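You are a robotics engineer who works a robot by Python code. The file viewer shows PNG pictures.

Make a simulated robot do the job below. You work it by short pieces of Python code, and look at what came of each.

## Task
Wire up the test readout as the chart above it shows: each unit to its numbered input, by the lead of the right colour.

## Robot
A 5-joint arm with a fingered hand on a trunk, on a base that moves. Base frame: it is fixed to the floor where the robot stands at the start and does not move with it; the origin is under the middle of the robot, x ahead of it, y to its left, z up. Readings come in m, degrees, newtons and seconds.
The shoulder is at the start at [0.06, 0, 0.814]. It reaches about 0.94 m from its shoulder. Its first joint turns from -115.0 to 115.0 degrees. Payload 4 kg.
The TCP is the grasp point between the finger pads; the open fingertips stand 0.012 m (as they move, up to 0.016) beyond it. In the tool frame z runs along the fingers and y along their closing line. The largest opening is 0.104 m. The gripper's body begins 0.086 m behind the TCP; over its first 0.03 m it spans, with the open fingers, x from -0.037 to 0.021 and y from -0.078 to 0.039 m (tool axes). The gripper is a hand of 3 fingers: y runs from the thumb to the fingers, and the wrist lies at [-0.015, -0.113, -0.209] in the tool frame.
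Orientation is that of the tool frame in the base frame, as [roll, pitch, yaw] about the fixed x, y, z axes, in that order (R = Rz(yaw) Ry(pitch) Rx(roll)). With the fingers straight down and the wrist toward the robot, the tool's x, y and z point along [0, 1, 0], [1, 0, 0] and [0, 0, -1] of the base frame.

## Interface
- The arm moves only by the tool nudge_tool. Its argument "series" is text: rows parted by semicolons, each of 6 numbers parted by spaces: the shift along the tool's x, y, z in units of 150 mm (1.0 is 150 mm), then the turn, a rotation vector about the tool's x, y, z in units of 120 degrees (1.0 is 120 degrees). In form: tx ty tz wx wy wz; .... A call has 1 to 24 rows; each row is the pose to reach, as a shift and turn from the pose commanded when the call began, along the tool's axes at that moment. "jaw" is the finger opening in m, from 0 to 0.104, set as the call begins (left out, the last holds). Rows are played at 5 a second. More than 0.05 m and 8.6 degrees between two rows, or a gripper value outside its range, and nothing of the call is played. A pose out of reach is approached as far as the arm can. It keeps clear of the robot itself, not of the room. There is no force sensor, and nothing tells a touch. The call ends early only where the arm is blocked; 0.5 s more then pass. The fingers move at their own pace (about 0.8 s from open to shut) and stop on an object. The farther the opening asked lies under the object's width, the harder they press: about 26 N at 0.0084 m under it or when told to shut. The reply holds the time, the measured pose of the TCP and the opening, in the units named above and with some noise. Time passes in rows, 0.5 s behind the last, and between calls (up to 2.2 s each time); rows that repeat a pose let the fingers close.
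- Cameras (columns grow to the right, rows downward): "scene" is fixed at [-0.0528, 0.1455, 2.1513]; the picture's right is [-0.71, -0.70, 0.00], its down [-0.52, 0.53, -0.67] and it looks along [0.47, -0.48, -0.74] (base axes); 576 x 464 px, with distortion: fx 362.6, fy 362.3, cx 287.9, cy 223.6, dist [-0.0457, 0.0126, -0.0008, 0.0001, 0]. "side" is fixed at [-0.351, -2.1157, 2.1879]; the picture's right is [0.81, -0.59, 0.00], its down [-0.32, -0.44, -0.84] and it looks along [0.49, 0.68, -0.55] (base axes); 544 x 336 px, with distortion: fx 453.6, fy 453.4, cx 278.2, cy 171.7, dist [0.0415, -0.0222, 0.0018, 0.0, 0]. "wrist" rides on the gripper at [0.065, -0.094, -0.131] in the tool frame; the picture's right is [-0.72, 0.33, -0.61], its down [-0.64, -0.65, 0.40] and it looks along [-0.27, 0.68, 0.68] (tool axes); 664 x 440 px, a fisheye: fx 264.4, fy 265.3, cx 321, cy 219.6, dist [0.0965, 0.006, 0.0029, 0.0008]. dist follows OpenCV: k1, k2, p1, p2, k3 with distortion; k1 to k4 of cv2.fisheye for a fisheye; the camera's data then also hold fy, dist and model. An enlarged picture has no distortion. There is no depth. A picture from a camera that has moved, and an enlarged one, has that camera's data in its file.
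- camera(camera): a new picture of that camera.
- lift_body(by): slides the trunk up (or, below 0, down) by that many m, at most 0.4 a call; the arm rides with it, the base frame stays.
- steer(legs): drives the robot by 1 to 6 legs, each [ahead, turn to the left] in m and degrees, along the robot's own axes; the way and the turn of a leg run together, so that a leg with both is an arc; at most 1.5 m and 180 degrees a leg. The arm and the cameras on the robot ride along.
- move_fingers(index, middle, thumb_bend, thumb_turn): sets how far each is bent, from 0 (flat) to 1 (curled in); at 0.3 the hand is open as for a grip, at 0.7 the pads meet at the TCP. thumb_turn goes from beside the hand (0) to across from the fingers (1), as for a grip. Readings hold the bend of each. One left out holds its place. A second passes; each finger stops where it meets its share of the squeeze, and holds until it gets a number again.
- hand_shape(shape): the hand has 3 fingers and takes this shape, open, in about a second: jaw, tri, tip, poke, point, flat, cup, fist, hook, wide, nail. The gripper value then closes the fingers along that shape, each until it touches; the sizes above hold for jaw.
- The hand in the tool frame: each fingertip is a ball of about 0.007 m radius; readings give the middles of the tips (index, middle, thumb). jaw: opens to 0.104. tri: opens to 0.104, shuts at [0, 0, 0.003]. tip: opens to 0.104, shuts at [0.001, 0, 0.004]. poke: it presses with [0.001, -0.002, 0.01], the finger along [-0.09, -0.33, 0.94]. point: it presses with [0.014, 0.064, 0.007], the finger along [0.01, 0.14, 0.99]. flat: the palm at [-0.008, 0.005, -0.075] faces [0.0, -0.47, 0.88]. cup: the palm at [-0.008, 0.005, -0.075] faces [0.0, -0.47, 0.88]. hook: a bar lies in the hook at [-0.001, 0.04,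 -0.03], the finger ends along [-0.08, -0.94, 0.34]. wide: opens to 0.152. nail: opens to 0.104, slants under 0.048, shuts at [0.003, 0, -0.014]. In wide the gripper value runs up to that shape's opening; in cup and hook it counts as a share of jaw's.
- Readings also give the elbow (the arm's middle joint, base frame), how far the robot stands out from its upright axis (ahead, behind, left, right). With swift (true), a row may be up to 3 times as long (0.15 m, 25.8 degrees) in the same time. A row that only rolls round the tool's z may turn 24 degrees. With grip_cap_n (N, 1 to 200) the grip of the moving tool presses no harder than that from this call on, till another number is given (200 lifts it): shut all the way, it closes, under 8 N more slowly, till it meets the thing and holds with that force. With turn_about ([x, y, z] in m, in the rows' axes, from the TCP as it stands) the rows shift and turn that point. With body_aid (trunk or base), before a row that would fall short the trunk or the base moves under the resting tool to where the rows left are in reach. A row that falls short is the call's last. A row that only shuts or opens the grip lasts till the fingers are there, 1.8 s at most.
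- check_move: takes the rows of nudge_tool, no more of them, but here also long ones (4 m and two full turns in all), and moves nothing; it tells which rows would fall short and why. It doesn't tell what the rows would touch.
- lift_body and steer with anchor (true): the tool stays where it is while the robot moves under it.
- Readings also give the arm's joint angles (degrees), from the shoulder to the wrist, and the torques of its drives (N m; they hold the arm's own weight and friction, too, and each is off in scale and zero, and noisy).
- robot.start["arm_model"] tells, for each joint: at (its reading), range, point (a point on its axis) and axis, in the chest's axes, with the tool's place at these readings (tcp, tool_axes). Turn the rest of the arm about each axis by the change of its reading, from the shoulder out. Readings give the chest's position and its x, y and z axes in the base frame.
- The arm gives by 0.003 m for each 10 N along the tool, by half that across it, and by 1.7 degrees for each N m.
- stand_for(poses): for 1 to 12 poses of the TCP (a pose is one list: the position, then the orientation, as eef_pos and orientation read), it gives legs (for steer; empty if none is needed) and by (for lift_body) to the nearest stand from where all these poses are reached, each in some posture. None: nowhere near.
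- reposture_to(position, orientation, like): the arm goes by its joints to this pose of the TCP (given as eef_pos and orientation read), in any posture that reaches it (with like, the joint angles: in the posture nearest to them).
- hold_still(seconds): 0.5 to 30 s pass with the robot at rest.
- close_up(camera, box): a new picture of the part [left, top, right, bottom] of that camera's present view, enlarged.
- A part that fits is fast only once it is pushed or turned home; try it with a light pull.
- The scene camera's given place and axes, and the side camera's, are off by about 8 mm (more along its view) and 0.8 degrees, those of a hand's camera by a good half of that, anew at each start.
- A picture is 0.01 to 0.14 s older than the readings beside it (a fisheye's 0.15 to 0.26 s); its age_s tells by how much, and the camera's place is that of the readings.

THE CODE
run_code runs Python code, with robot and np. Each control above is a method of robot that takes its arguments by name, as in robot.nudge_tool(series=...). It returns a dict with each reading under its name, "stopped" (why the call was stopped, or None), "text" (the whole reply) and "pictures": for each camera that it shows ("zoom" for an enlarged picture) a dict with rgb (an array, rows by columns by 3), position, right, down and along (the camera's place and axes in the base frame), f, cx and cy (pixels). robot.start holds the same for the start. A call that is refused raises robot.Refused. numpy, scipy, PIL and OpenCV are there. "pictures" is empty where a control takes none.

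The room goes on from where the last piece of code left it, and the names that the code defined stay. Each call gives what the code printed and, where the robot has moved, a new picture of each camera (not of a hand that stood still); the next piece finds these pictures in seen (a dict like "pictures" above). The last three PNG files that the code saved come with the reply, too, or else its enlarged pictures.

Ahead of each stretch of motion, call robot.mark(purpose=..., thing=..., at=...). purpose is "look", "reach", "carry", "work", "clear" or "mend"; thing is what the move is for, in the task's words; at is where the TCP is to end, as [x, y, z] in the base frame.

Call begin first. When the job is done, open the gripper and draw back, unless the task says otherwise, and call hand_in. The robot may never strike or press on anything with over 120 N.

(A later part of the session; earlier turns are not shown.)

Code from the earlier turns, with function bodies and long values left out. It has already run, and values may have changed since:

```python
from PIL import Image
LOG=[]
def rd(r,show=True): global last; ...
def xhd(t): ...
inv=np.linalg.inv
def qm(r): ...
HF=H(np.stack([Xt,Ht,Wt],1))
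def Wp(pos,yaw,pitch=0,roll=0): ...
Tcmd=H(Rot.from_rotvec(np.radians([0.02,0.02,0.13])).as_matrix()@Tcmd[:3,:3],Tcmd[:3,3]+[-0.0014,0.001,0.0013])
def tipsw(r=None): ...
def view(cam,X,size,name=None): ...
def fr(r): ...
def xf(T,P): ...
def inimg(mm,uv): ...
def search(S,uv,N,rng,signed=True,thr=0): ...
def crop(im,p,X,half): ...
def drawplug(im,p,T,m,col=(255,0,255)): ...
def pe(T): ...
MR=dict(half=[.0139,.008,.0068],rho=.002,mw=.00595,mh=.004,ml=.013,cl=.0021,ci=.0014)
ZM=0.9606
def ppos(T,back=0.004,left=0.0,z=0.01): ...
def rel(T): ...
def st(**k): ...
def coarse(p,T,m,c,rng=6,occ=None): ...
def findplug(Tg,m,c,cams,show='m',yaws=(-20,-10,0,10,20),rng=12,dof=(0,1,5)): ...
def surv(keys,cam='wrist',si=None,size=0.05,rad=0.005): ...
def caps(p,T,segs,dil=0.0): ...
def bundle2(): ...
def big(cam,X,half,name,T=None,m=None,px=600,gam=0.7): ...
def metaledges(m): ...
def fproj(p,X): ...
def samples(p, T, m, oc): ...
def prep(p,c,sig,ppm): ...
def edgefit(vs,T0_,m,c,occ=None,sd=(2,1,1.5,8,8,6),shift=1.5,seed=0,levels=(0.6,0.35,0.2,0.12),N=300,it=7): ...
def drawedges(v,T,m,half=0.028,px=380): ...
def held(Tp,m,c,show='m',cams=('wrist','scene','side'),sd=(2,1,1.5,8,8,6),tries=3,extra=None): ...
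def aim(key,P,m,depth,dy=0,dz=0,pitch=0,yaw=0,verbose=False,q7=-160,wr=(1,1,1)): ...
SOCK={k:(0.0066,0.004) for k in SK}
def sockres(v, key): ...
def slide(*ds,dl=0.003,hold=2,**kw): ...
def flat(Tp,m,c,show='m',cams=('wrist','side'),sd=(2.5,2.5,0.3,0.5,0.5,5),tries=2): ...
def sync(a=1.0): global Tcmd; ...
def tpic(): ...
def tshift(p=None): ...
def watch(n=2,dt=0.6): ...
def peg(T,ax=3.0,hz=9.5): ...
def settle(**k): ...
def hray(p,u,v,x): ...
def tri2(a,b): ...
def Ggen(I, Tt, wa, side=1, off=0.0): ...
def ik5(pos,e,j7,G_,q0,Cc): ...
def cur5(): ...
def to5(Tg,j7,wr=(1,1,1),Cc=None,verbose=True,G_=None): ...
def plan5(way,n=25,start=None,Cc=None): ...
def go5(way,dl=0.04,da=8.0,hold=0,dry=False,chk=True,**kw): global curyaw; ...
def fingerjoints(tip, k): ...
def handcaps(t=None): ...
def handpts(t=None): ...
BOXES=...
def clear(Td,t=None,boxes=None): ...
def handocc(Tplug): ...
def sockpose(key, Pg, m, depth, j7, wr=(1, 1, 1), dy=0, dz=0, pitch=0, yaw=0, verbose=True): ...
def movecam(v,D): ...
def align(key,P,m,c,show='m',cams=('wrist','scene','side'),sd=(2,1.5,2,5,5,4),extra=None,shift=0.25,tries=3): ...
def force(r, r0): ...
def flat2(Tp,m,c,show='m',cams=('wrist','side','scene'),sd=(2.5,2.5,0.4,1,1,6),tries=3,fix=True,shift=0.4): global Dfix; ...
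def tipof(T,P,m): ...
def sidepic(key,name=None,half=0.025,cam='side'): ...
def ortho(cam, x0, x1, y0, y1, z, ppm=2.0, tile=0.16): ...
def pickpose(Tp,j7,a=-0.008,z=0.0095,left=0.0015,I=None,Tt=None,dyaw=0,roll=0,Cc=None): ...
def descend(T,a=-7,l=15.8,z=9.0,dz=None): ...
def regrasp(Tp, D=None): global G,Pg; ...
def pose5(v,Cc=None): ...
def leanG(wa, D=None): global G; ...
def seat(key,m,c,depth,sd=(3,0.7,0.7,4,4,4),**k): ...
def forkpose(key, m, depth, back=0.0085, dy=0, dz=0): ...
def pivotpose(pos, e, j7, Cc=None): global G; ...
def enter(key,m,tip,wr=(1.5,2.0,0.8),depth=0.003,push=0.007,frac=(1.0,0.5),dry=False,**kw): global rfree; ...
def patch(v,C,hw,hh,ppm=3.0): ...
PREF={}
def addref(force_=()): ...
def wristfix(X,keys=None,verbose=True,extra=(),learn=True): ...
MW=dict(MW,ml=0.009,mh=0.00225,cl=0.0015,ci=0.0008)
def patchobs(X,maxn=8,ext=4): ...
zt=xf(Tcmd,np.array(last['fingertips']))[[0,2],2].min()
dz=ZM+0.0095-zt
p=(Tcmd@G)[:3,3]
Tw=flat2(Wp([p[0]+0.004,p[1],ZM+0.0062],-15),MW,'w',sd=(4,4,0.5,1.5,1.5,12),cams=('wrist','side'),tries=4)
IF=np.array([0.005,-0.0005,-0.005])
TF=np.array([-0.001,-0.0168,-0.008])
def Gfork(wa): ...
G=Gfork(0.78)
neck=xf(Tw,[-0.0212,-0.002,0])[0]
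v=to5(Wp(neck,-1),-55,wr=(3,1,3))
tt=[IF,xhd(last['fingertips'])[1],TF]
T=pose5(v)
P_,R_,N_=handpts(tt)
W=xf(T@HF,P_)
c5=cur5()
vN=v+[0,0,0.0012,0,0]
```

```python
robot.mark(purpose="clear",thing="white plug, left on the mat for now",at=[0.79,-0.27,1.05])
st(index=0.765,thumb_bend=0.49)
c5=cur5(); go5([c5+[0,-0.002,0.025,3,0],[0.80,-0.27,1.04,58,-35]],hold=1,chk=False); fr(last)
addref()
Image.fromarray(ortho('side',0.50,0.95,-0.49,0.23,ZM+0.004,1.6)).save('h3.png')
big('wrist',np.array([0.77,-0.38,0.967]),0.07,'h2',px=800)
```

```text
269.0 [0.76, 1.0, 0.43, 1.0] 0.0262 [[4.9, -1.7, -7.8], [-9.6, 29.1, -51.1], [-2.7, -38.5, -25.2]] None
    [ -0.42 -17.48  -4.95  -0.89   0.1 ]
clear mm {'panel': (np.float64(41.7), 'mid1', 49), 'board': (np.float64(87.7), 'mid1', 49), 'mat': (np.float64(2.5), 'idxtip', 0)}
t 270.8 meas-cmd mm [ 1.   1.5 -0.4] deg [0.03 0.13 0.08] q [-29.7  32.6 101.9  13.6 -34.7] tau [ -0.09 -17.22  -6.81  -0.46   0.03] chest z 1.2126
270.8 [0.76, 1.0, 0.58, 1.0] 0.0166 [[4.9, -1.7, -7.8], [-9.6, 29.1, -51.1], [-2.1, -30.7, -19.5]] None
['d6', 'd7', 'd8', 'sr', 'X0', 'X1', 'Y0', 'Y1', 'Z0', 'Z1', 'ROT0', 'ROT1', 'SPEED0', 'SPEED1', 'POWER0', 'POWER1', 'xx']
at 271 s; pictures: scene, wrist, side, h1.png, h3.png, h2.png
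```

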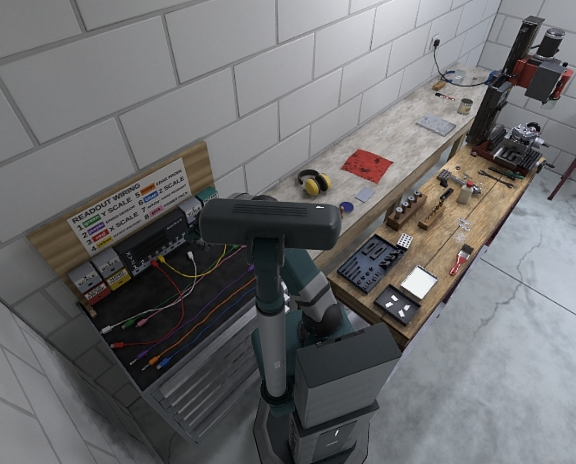

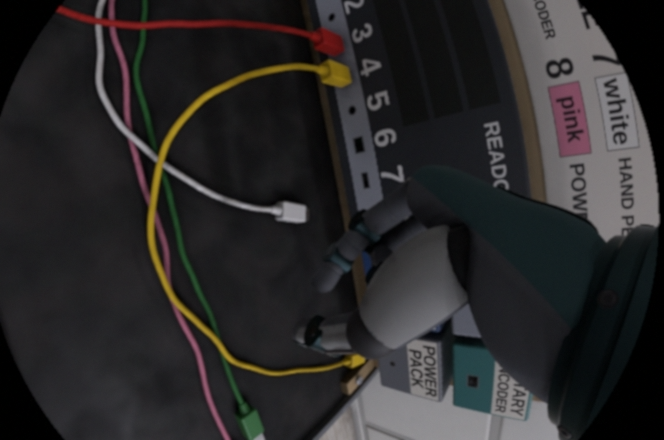

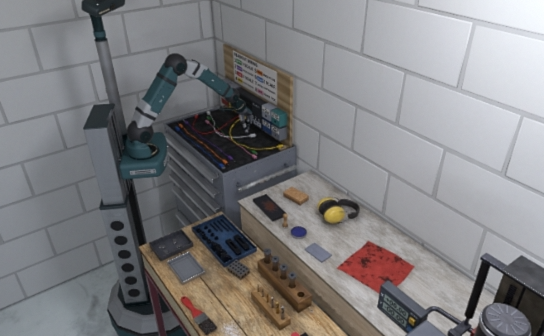

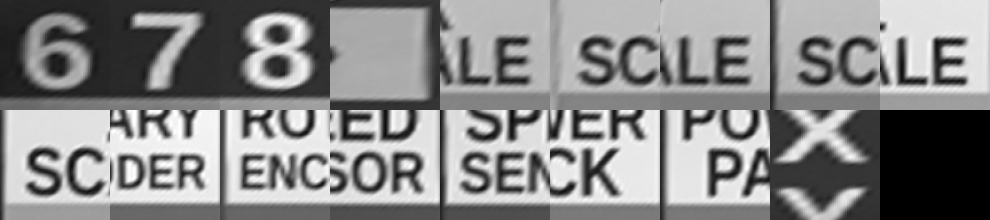

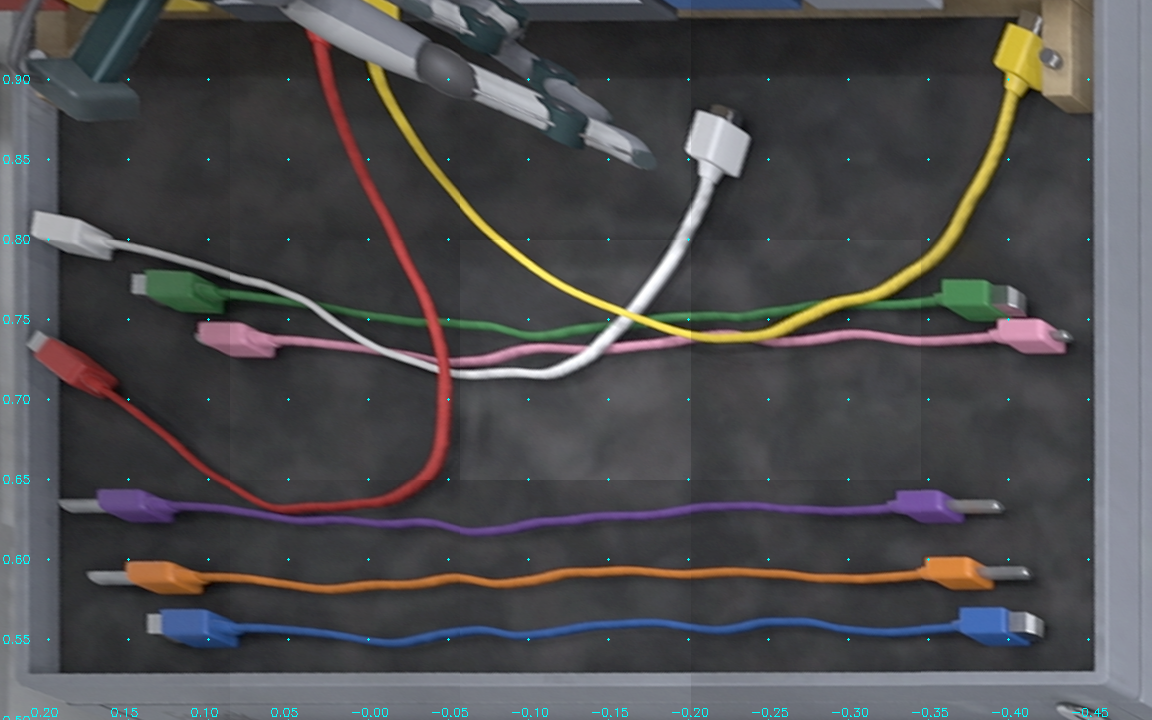

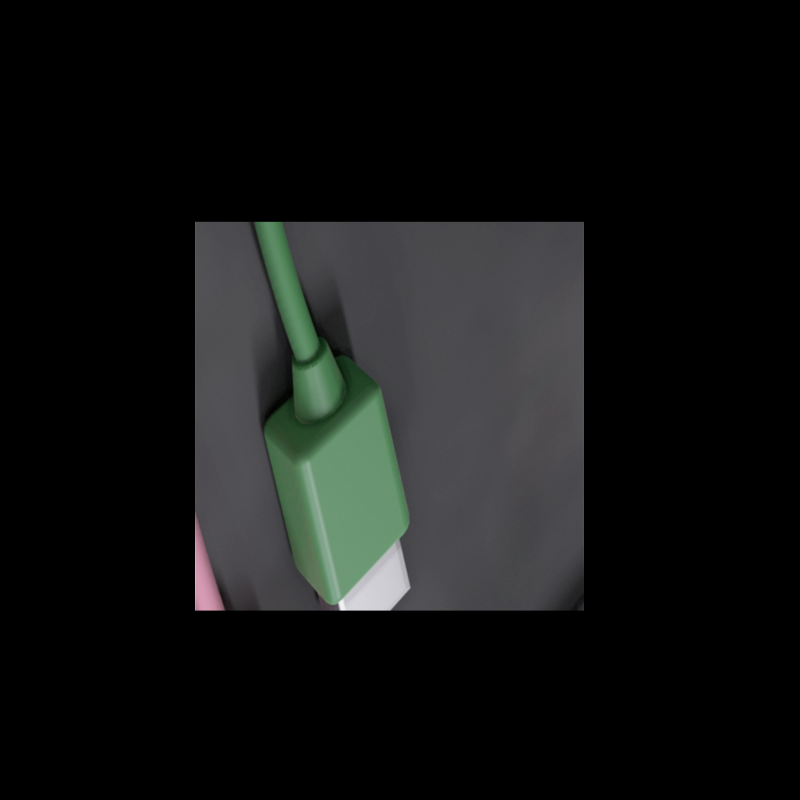

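```python
Tg=findplug(Wp([0.762,-0.383,ZM+0.0068],-90),MR,'g',('side',),yaws=(-8,0,8),show=None)
I1=np.array([0.005,-0.0007,-0.0052]); T1=np.array([-0.001,-0.0275,-0.0157])
G,vp=pickpose(Tg,0,a=-0.009,left=0.002)
robot.mark(purpose="reach",thing="green lead's right plug",at=[float(x) for x in vp[:3]])
st(index=0.752,thumb_bend=0.43)
go5([vp+[0.003,0.02,0.05,-3,-8],vp+[0,0,0.02,0,0]],hold=3); fr(last)
Tg=flat2(Tg,MR,'g',cams=('wrist','side')); addref()
```

```text
found [  0.7596  -0.3851   0.9674 -90.4      0.       0.    ] err 0.00
wa 0.08 residual 0.0 deg e,j7 [68.6 -0.2] q [-15.5  41.3  98.3  19.   -0.2] G [  0.7617  -0.3761   0.9701 -90.4     -0.      -0.    ]
271.8 [0.75, 1.0, 0.47, 1.0] 0.0253 [[5.0, 0.1, -6.3], [-9.6, 29.1, -51.1], [-3.1, -36.2, -23.4]] None
    [ -0.44 -17.14  -6.39  -0.53   0.07]
clear mm {'panel': (np.float64(41.7), 'mid1', 0), 'board': (np.float64(87.7), 'mid1', 0), 'mat': (np.float64(23.8), 'idxtip', 49)}
t 274.0 meas-cmd mm [ 2.2  0.1 -1.8] deg [ 0.12 -0.23 -0.12] q [-15.6  39.2  98.5  20.7   0.3] tau [ -0.58 -18.08  -6.25  -0.44   0.  ] chest z 1.2126
274.0 [0.75, 1.0, 0.46, 1.0] 0.0255 [[5.0, 0.1, -6.3], [-9.6, 29.1, -51.1], [-3.1, -36.2, -23.4]] None
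wristfix [ 0.3  -0.63  0.81  0.04 -0.11 -0.14] POWER(0.2,-0.0) SPEED(-0.1,-0.1) ROT(-0.1,0.0) POWER1(0.0,0.1) POWER0(0.3,0.2)
plug [  0.761   -0.3831   0.9667 -90.6     -0.       0.    ] score 170/426 [array([0.1, 0.5])] []
 tips in plug frame [[-6.5, 18.4, 23.8], [-6.8, -22.5, 26.2]] above mat [29.9 32.3] true-cmd [ 2.5 -0.5 -1. ]
['d6', 'd7', 'd8', 'sr', 'X0', 'X1', 'Y0', 'Y1', 'Z0', 'Z1', 'ROT0', 'ROT1', 'SPEED0', 'SPEED1', 'POWER0', 'POWER1', 'xx', 'sl', 'EDGE0', 'EDGE1', 'HAND0', 'HAND1', 'xz']
at 274 s; pictures: scene, wrist, side, m.png, h1.png
```

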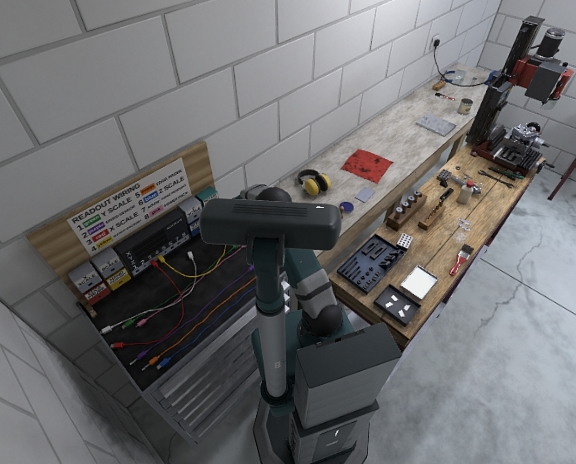

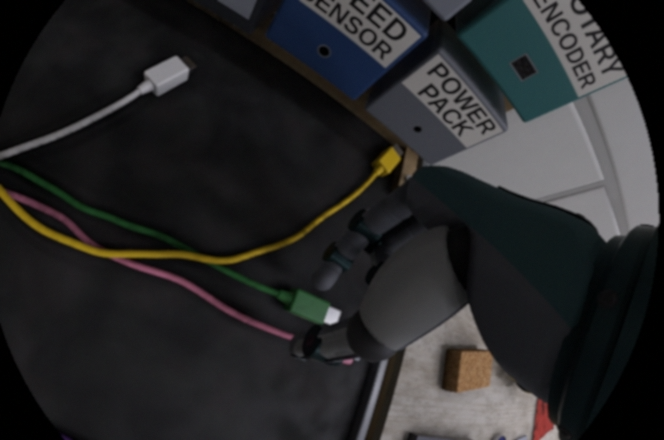

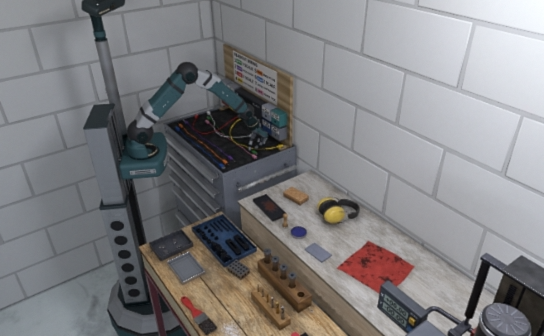

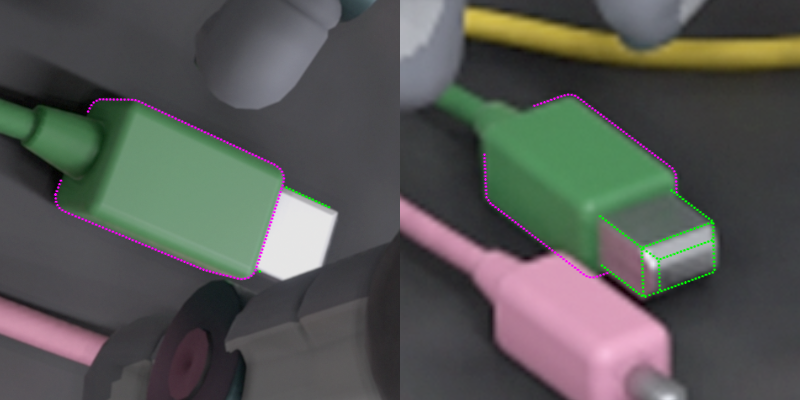

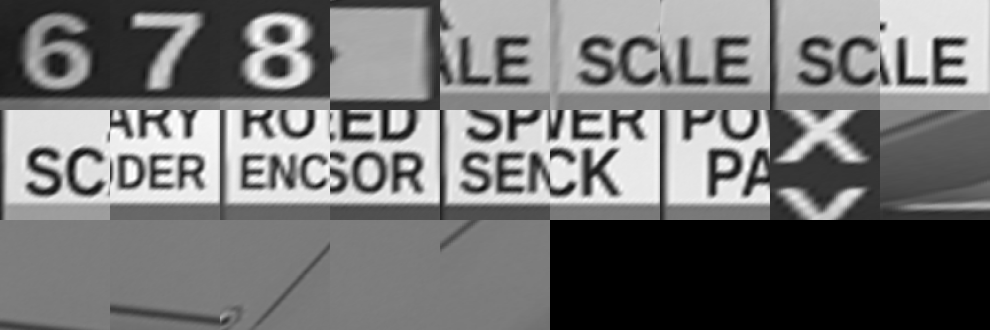

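```python
for k in ('sl','EDGE0','EDGE1','HAND0','HAND1','xz'):
    PREF.pop(k,None)
print(list(PREF.keys()))
import inspect
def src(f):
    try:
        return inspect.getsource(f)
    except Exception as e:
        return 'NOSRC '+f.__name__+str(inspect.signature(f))
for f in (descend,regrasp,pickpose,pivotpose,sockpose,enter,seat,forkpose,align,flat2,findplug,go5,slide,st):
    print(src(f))
```

```text
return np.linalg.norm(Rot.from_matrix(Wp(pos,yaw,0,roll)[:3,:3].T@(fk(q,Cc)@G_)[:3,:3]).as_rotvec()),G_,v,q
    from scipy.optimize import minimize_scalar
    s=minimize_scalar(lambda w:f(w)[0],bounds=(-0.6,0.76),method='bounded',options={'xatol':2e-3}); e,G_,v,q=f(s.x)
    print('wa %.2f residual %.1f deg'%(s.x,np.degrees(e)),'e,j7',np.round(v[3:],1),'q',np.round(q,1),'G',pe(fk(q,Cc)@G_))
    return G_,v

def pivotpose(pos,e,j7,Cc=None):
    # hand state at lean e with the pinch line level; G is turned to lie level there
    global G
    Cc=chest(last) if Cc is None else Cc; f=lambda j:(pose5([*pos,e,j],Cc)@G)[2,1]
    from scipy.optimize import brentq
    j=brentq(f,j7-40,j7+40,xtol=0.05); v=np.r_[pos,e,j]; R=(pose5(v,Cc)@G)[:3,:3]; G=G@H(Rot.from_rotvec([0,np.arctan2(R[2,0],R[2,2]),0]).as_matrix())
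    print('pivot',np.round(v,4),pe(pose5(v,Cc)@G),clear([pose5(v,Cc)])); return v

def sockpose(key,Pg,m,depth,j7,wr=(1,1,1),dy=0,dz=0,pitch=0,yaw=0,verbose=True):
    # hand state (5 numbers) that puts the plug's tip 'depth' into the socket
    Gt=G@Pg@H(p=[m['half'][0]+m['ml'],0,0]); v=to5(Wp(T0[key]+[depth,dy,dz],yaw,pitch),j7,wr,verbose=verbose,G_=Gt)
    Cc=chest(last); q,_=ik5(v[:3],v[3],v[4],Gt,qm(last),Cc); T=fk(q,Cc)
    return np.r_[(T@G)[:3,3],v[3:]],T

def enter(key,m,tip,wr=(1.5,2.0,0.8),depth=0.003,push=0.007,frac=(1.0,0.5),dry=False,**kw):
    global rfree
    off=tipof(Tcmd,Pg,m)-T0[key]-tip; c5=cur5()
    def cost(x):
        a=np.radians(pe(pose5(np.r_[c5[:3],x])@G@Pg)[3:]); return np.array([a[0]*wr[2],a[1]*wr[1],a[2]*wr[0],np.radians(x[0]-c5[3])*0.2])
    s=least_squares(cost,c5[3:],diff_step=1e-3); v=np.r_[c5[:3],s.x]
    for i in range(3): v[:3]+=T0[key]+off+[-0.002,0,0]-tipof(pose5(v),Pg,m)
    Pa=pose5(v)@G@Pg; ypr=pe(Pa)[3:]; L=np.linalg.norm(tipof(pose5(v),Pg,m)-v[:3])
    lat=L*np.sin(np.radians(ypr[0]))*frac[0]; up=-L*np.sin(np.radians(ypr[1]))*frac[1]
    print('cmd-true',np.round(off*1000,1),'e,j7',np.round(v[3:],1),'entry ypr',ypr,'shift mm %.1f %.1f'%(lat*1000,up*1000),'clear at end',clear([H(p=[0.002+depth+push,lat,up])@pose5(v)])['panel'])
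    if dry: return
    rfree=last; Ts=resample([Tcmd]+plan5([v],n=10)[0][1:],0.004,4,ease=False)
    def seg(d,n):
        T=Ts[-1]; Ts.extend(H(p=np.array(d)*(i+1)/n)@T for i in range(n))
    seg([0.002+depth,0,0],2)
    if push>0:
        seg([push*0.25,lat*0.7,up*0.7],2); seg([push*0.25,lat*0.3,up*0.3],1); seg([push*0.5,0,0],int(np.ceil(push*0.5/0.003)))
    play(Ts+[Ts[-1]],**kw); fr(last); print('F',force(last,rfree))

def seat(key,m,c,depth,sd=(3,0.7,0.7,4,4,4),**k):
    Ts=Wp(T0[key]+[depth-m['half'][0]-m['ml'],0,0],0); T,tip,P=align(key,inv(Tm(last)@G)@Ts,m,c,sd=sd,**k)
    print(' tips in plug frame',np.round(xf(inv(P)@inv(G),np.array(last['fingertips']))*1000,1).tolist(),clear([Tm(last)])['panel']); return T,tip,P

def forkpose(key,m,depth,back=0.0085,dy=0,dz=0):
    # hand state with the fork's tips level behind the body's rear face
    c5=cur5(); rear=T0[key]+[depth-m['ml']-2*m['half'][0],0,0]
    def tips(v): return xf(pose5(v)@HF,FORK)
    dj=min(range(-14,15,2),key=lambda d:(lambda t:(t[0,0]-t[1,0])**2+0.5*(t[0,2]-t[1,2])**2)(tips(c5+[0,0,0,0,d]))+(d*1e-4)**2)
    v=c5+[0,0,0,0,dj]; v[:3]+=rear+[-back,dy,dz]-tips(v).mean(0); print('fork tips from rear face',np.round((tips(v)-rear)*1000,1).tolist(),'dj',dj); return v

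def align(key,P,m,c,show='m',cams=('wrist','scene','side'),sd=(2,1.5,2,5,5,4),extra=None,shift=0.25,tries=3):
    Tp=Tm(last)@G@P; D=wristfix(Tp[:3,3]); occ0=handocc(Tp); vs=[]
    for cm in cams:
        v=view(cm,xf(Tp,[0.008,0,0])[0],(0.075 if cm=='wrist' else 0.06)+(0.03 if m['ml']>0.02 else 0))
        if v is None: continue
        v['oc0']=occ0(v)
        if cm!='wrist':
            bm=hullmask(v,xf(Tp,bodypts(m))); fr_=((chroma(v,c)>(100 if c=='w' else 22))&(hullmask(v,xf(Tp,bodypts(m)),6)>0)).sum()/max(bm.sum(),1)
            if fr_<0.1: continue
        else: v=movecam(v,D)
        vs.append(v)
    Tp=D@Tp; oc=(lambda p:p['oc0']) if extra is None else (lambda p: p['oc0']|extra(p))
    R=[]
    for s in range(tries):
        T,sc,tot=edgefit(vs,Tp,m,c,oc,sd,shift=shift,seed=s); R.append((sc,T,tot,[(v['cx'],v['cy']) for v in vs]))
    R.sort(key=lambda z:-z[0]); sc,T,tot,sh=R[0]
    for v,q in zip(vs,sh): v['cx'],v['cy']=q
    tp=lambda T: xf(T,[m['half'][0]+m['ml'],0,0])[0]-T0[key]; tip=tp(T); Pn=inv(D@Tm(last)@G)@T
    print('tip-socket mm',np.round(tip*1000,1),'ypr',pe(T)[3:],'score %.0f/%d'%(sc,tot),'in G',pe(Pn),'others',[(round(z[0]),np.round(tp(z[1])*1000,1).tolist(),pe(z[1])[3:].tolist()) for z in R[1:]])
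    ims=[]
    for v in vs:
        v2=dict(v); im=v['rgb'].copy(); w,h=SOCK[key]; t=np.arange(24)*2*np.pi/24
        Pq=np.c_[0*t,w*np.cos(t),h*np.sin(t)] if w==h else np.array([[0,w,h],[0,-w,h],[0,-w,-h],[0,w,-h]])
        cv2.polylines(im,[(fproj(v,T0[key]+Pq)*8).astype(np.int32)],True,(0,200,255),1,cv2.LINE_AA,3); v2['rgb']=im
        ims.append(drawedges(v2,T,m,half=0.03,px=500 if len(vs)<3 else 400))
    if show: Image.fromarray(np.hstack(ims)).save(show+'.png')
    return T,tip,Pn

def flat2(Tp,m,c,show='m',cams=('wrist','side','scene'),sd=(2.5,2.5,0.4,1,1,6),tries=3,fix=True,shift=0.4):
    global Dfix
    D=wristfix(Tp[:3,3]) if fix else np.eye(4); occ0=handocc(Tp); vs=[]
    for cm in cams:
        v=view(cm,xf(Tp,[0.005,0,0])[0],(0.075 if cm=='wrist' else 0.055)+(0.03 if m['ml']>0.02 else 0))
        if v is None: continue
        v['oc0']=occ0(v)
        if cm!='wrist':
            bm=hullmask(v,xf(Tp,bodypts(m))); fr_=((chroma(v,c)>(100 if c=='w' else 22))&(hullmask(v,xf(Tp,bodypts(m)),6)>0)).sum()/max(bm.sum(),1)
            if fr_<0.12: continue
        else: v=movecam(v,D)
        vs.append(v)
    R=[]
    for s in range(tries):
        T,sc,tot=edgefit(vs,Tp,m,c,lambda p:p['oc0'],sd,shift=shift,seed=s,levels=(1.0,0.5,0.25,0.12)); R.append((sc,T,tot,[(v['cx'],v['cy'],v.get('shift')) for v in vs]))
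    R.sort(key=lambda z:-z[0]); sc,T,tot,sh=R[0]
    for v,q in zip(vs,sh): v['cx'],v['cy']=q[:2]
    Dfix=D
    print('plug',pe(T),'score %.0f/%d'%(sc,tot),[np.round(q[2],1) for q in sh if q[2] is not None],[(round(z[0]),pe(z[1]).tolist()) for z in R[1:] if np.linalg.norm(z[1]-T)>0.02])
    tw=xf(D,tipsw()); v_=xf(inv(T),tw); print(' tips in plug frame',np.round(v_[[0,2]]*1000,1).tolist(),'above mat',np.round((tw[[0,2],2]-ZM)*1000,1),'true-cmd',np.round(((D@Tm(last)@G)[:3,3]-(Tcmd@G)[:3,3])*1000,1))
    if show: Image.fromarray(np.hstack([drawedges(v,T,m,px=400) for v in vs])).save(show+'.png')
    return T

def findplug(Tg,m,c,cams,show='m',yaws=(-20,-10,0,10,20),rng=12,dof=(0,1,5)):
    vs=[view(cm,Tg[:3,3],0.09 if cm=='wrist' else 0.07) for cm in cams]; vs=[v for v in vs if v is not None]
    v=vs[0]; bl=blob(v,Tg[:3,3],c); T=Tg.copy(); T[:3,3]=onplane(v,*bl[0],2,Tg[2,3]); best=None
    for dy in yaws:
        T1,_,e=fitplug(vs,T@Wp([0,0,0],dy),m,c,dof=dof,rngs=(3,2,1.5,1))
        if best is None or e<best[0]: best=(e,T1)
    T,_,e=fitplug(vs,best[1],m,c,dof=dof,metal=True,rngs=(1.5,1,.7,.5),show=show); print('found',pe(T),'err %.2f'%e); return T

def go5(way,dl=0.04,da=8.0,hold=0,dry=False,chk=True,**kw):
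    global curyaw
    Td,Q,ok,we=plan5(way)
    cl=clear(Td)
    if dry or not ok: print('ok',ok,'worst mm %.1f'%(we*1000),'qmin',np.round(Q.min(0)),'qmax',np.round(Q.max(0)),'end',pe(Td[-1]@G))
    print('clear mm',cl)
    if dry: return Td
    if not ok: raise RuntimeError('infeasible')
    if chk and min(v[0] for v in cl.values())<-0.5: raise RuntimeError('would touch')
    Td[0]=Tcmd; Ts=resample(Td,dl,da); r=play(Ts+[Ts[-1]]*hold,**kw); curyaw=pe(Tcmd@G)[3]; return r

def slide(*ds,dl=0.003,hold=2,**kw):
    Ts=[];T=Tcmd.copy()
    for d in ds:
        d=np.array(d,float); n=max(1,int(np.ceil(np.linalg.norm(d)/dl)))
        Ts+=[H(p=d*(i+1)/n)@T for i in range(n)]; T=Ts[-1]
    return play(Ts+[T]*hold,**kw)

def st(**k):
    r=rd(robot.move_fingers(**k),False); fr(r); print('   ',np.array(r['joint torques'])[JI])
at 274 s; pictures: none, as the robot has not moved
```

```python
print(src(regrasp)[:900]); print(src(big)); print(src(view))
print(MR); print(MW); print(SOCK); print(BOXES)
print(pe(Tcmd@G), cur5())
```

```text
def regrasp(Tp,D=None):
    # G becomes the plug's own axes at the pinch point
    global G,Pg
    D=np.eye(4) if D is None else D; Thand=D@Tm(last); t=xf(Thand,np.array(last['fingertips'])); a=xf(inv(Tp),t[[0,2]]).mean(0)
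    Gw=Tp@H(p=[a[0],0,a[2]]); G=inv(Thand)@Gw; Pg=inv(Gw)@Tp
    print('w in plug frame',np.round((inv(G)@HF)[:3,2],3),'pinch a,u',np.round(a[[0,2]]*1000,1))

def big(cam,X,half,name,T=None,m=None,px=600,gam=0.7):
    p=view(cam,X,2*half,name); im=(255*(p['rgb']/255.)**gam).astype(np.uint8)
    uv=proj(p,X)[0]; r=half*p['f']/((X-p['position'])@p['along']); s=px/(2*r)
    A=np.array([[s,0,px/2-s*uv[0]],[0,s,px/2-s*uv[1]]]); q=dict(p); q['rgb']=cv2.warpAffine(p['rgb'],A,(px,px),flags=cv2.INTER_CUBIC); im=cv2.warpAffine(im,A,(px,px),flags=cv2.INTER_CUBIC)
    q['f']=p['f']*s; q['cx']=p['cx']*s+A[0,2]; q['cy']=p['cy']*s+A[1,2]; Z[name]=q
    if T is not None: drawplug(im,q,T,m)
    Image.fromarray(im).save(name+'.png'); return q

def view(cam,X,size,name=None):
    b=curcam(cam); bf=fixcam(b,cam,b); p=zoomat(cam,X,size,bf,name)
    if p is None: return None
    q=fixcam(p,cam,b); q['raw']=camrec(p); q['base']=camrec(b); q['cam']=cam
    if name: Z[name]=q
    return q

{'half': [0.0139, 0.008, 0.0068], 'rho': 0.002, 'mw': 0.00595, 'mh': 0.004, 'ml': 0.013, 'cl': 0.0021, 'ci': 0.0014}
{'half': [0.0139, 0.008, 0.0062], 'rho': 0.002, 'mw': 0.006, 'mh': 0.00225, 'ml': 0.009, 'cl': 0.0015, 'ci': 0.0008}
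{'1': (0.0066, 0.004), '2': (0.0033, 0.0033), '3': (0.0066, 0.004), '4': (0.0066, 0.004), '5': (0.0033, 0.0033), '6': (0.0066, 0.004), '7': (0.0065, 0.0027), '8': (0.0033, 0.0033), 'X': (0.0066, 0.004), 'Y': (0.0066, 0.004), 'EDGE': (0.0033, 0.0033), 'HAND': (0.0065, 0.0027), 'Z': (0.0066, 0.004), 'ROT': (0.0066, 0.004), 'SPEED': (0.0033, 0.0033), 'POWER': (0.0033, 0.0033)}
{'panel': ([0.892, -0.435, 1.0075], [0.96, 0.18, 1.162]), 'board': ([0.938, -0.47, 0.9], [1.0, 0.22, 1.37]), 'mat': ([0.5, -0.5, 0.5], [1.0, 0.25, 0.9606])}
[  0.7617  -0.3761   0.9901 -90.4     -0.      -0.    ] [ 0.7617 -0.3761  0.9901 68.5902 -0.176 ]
at 274 s; pictures: none, as the robot has not moved
```

```python
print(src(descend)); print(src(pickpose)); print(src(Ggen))
im=ortho('side',0.5,0.95,-0.48,0.22,ZM+0.003,ppm=1.7); Image.fromarray(im).save('o1.png')
im=ortho('scene',0.5,0.95,-0.48,0.22,ZM+0.003,ppm=1.7); Image.fromarray(im).save('o2.png')
r=robot.camera(camera='wrist'); Image.fromarray(r['pictures']['wrist']['rgb']).save('w.png')
```

```text
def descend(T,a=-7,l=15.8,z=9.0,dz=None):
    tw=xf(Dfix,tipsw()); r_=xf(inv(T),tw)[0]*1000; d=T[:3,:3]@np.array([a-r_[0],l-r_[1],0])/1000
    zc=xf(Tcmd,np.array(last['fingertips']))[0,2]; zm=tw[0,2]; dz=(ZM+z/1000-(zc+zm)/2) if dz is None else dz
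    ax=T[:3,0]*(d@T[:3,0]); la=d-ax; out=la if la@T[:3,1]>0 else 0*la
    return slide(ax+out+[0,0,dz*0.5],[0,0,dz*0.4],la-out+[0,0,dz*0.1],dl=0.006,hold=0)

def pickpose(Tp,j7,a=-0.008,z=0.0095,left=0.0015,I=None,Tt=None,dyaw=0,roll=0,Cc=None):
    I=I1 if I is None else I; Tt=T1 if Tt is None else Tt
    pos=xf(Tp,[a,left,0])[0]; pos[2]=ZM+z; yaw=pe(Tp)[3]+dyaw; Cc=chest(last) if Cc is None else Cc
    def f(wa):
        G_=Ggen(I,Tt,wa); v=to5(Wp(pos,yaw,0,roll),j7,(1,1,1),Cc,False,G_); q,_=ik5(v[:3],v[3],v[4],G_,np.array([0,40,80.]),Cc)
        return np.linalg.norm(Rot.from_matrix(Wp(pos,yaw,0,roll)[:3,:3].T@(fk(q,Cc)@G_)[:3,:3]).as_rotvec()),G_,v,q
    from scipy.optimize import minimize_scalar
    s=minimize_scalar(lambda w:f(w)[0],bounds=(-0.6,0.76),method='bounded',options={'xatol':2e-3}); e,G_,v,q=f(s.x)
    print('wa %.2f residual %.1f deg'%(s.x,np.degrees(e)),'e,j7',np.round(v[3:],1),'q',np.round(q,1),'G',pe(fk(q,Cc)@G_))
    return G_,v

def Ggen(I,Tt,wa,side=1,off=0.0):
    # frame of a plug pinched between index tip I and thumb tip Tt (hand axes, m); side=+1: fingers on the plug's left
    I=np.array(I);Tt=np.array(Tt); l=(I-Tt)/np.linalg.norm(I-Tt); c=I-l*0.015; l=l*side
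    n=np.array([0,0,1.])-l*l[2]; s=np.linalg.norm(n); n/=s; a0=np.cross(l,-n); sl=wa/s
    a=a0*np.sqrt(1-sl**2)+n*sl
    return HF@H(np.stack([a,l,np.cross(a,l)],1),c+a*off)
at 274 s; pictures: o1.png, o2.png, w.png
```

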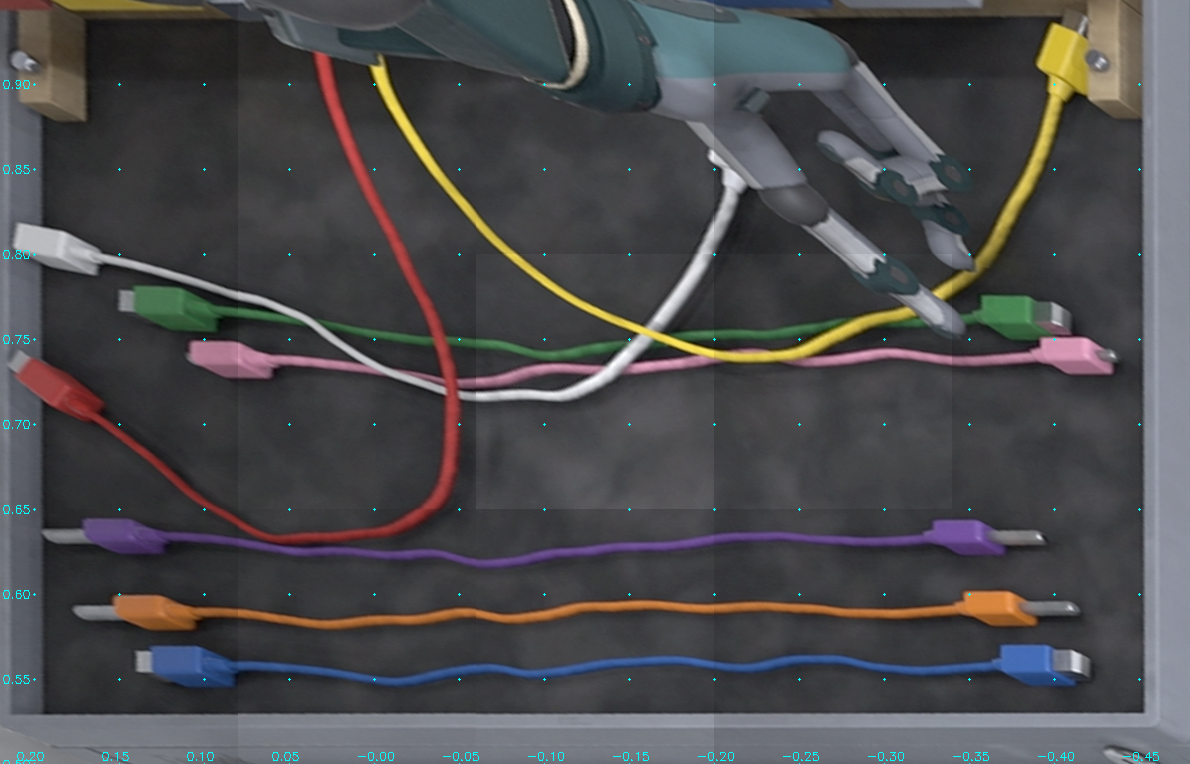

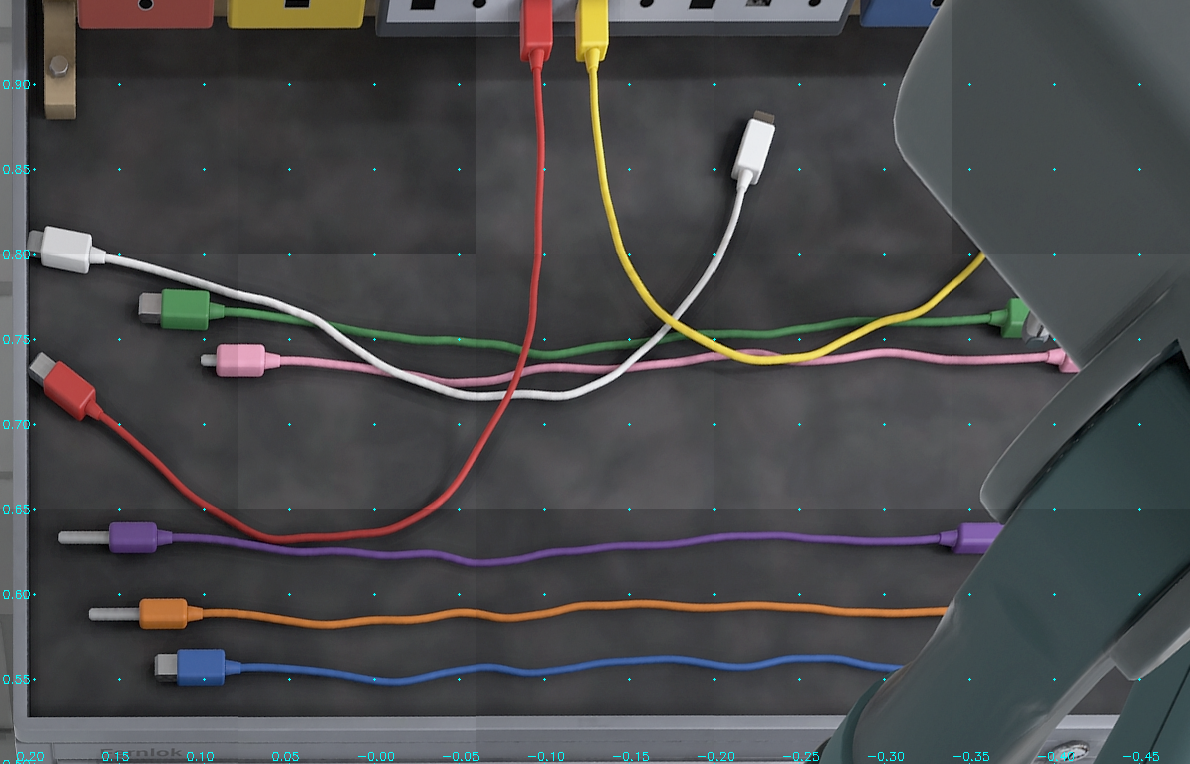

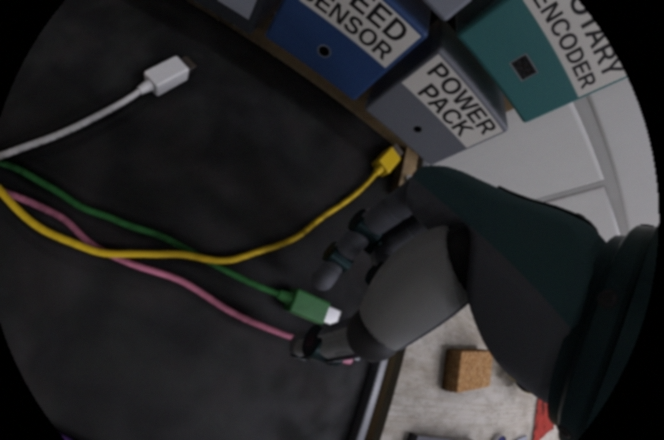

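```python
robot.mark(purpose='reach',thing='green lead, right plug',at=[0.761,-0.374,0.97])
st(thumb_bend=0.47)
tw=xf(Dfix,tipsw()); r_=xf(inv(Tg),tw)*1000; print(np.round(r_,1))
gap=r_[0,1]-r_[2,1]; l=max(15.8,gap/2-0.3)
d=Tg[:3,:3]@np.array([-9-r_[0,0],l-r_[0,1],0])/1000
zc=xf(Tcmd,np.array(last['fingertips']))[0,2]; dz=ZM+0.0093-(zc+tw[0,2])/2
print('gap',gap,'l',l,'d',d,'dz',dz)
if 31.5<gap<38:
    slide(d+[0,0,dz*0.45],[0,0,dz*0.55],dl=0.006,hold=0)
    st(thumb_bend=0.64)
    Tg1=flat2(Tg,MR,'g')
```

```text
274.9 [0.75, 1.0, 0.52, 1.0] 0.0204 [[5.0, 0.1, -6.3], [-9.6, 29.1, -51.1], [-3.2, -32.4, -20.4]] None
    [ -0.4  -18.34  -6.12  -0.39   0.07]
[[ -6.6  18.4  24. ]
 [ 10.   25.6  76.2]
 [ -5.7 -17.9  25. ]]
gap 36.29963782039991 l 17.849818910199954 d [-0.0005  0.0024 -0.    ] dz -0.021142109866516545
t 276.1 meas-cmd mm [ 0.5  1.2 -1.7] deg [ 0.22 -0.25 -0.02] q [-15.9  41.5  98.7  18.2   0.4] tau [ -0.19 -17.53  -5.84  -0.29   0.05] chest z 1.2127
277.3 [0.75, 1.0, 0.56, 1.0] 0.0127 [[4.9, -0.7, -4.1], [-9.6, 29.1, -51.1], [-2.1, -24.8, -14.1]] None
    [ -0.36 -15.35  -5.79  -1.08   0.06]
wristfix [ 0.05  1.43 -1.22  0.2   0.01  0.04] POWER(0.3,-0.0) SPEED(-0.3,-0.2) ROT(-0.1,0.1) POWER1(0.0,-0.1) POWER0(0.5,0.2)
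plug [  0.7631  -0.3838   0.9665 -87.8     -0.2     -0.5   ] score 102/451 [array([0.2, 0.1]), array([0. , 0.1])] []
 tips in plug frame [[-12.2, 13.0, 1.1], [-11.9, -14.1, 1.3]] above mat [6.8 7.4] true-cmd [-0.9  2.8 -0.5]
at 277 s; pictures: scene, wrist, side, m.png
```

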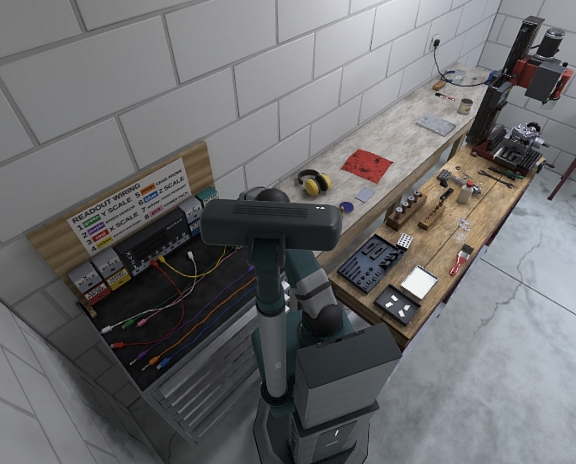

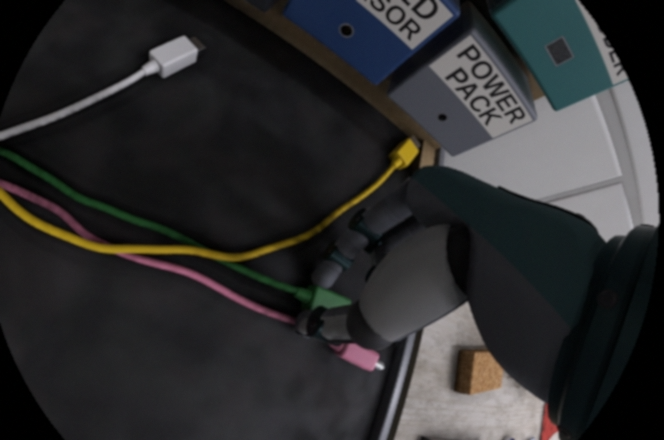

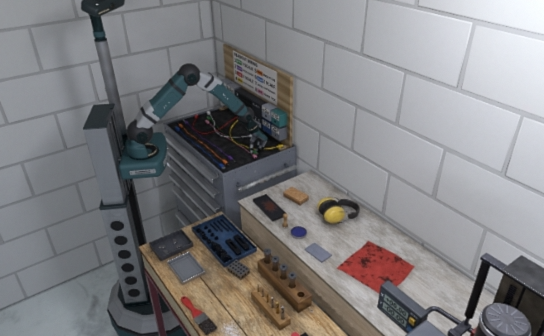

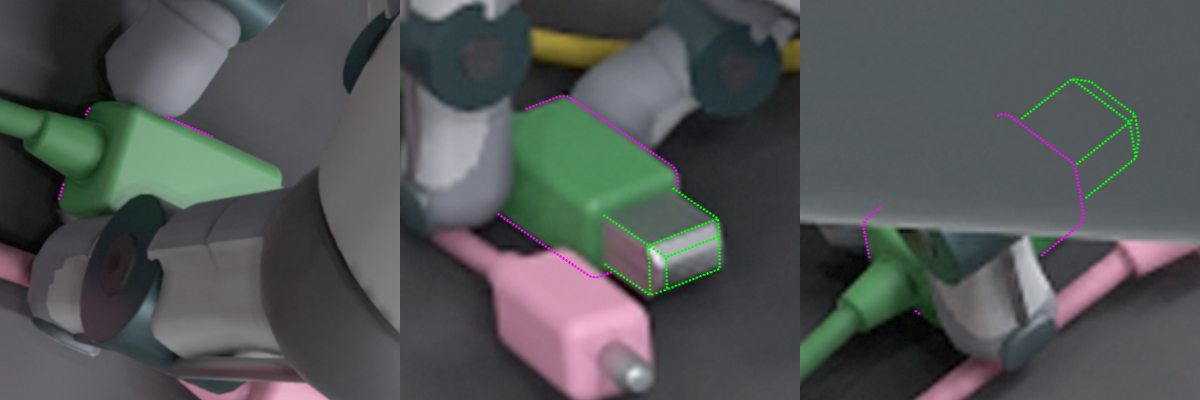

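```python
robot.mark(purpose='mend',thing='green lead, right plug',at=[0.762,-0.378,0.971])
st(thumb_bend=0.49)
slide(Tg1[:3,0]*0.0038+[0,0,0.0018],dl=0.003,hold=0)
st(thumb_bend=0.64)
Tg1=flat2(Tg1,MR,'g',cams=('wrist','side'))
```

```text
278.4 [0.75, 1.0, 0.54, 1.0] 0.0199 [[4.5, -1.3, -4.4], [-9.6, 29.1, -51.1], [-3.1, -31.4, -19.9]] None
    [ -0.55 -18.67  -5.94  -0.39   0.08]
t 279.1 meas-cmd mm [ 0.7 -0.1 -1.9] deg [ 0.03 -0.21 -0.22] q [-15.5  41.4  98.6  18.5   0.1] tau [  0.04 -18.85  -6.04  -0.46   0.04] chest z 1.214
280.2 [0.75, 1.0, 0.58, 1.0] 0.0121 [[3.5, -0.0, -4.3], [-9.6, 29.1, -51.1], [-1.9, -24.7, -14.5]] None
    [  0.01 -16.43  -5.96  -0.68   0.07]
wristfix [ 1.26 -0.05 -0.34  0.2   0.02 -0.07] POWER(0.4,-0.0) SPEED(-0.2,-0.1) ROT(-0.1,0.1) POWER1(0.0,-0.1) POWER0(0.6,0.1)
plug [  0.7654  -0.3839   0.9665 -87.7     -1.4     -0.7   ] score 101/275 [array([-0.4,  0.2])] []
 tips in plug frame [[-4.5, 12.5, 3.7], [-6.1, -14.7, 3.9]] above mat [9.3 9.8] true-cmd [ 0.9  0.5 -0.2]
at 280 s; pictures: scene, wrist, side, m.png
```

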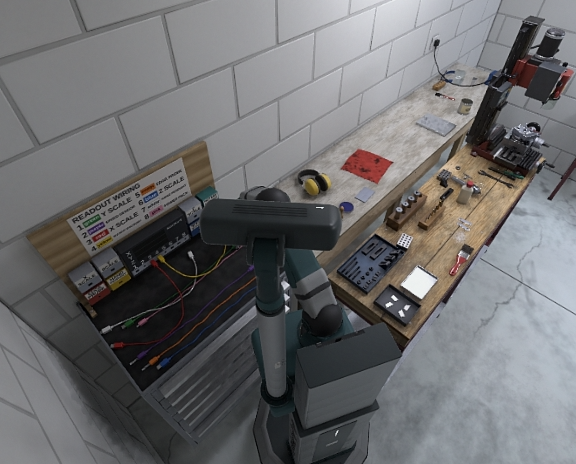

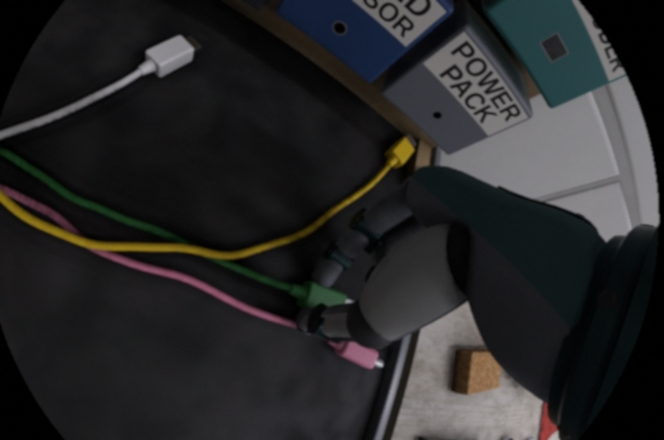

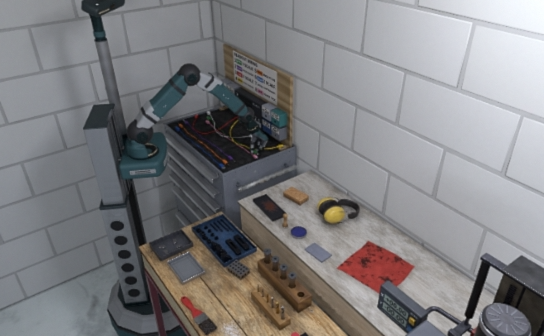

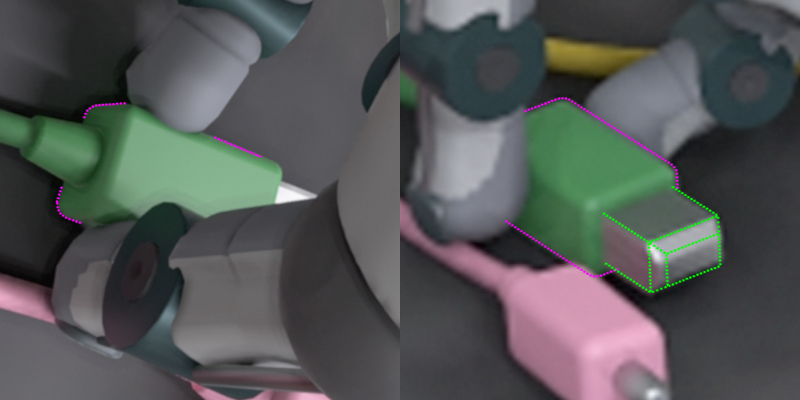

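```python
regrasp(Tg1,Dfix)
Gpick=G.copy()
for L_ in LOG[-75:-8:4]: print(L_['time_s'],np.round(qm(L_),1),L_['eef_pos'],L_['bend'])
vv=pivotpose([0.853,-0.0195,ZM+0.0095],34,-75)
Gpiv=G.copy(); G=Gpick.copy()
print(cur5(), pe(pose5(vv)@G))
```

```text
w in plug frame [ 0.067  0.365 -0.929] pinch a,u [-5.3  3.8]
175.3 [-45.7  45.9 101.8 -18.8 -59.7] [0.8544, -0.0976, 0.9718] [0.77, 1.0, 0.58, 1.0]
179.9 [-46.   46.2 102.2 -19.4 -63.5] [0.8531, -0.0956, 0.9688] [0.76, 1.0, 0.67, 1.0]
183.7 [-46.2  39.8  99.4  -7.7 -65.9] [0.8632, -0.0923, 1.0303] [0.76, 1.0, 0.58, 1.0]
188.7 [-45.4  42.   95.5  -6.  -66.4] [0.8819, -0.0974, 1.0275] [0.76, 1.0, 0.55, 1.0]
193.8 [-45.1  39.7  99.8  -7.4 -66.3] [0.86, -0.1049, 1.0287] [0.75, 1.0, 0.7, 1.0]
198.8 [-45.8  31.  105.3  -0.8 -66.6] [0.8272, -0.1089, 1.068] [0.76, 1.0, 0.42, 0.99]
205.3 [-16.4  33.1 114.6  15.4   4.3] [0.6917, -0.3532, 0.9623] [0.75, 1.0, 0.57, 1.0]
212.7 [-48.2  41.7  92.6   3.5 -58.3] [0.8593, -0.0653, 1.026] [0.75, 1.0, 0.59, 1.0]
218.1 [-48.   44.5  85.1  12.5 -66.5] [0.8745, -0.067, 1.0302] [0.76, 1.0, 0.58, 1.0]
222.7 [-47.7  42.1  89.3  10.7 -56.8] [0.8587, -0.0706, 1.0293] [0.76, 1.0, 0.57, 1.0]
228.4 [-47.5  42.5  88.5  11.1 -56.8] [0.8613, -0.0723, 1.0294] [0.75, 1.0, 0.51, 1.0]
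235.3 [-16.2  49.4  82.   31.7  -1.2] [0.8227, -0.3852, 0.9649] [0.75, 1.0, 0.58, 1.0]
242.3 [-38.2  38.3 107.9 -21.2 -71.8] [0.8662, -0.1884, 1.0281] [0.77, 1.0, 0.55, 1.0]
249.3 [-38.1  39.8 100.5  -9.8 -74. ] [0.8839, -0.1882, 1.0301] [0.78, 1.0, 0.56, 1.0]
254.7 [-37.7  46.1 104.7 -24.6 -65.1] [0.8691, -0.1915, 0.9695] [0.75, 1.0, 0.68, 1.0]
260.9 [-37.6  38.9 104.1 -16.3 -69.3] [0.878, -0.194, 1.0321] [0.76, 1.0, 0.55, 1.0]
267.2 [-37.3  43.1 112.  -29.2 -63.6] [0.8361, -0.1998, 0.9702] [0.75, 1.0, 0.67, 1.0]
pivot [  0.853   -0.0195   0.9701  34.     -58.7795] [ 0.853  -0.0195  0.9701 -1.2     0.      0.    ] {'panel': (np.float64(29.9), 'mid1', 0), 'board': (np.float64(75.2), 'mid1', 0), 'mat': (np.float64(1.0), 'thumbtip', 0)}
[ 0.7644 -0.379   0.9704 68.6165 -0.1428] [  0.853   -0.0195   0.9701  -1.2    -49.       0.    ]
at 280 s; pictures: none, as the robot has not moved
```

```python
robot.mark(purpose='carry',thing='green lead, right plug, to input 1',at=[0.87,-0.0195,1.03])
way=[[0.758,-0.376,0.992,68.6,-0.2],[0.69,-0.32,1.015,68,-10],[0.615,-0.21,1.035,67,-32],[0.63,-0.075,1.05,62,-46]]
for w in way: print(pe(pose5(w)@G))
go5(way,dl=0.03,chk=False)
fr(last)
im=ortho('side',0.5,0.95,-0.48,0.22,ZM+0.003,ppm=1.5); Image.fromarray(im).save('o1.png')
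im=ortho('scene',0.5,0.95,-0.48,0.22,ZM+0.003,ppm=1.5); Image.fromarray(im).save('o2.png')
```

```text
[  0.758  -0.376   0.992 -87.2    -1.7    -0.7  ]
[  0.69   -0.32    1.015 -72.1    -5.3    -1.4  ]
[  0.615  -0.21    1.035 -33.5   -12.8    -5.4  ]
[  0.63   -0.075   1.05   -2.4   -20.4    -7.1  ]
clear mm {'panel': (np.float64(52.6), 'palm', 0), 'board': (np.float64(98.6), 'palm', 0), 'mat': (np.float64(2.1), 'thumbtip', 0)}
t 284.2 meas-cmd mm [0.9 2.7 0.3] deg [ 0.14  0.02 -0.12] q [-57.3  17.6 124.3   9.9 -45.7] tau [ -0.12 -12.72  -5.87  -0.4    0.08] chest z 1.214
284.2 [0.74, 1.0, 0.66, 1.0] 0.0114 [[4.7, 0.7, -3.9], [-9.6, 29.1, -51.1], [-3.4, -22.8, -12.5]] None
at 284 s; pictures: scene, wrist, side, o1.png, o2.png
```

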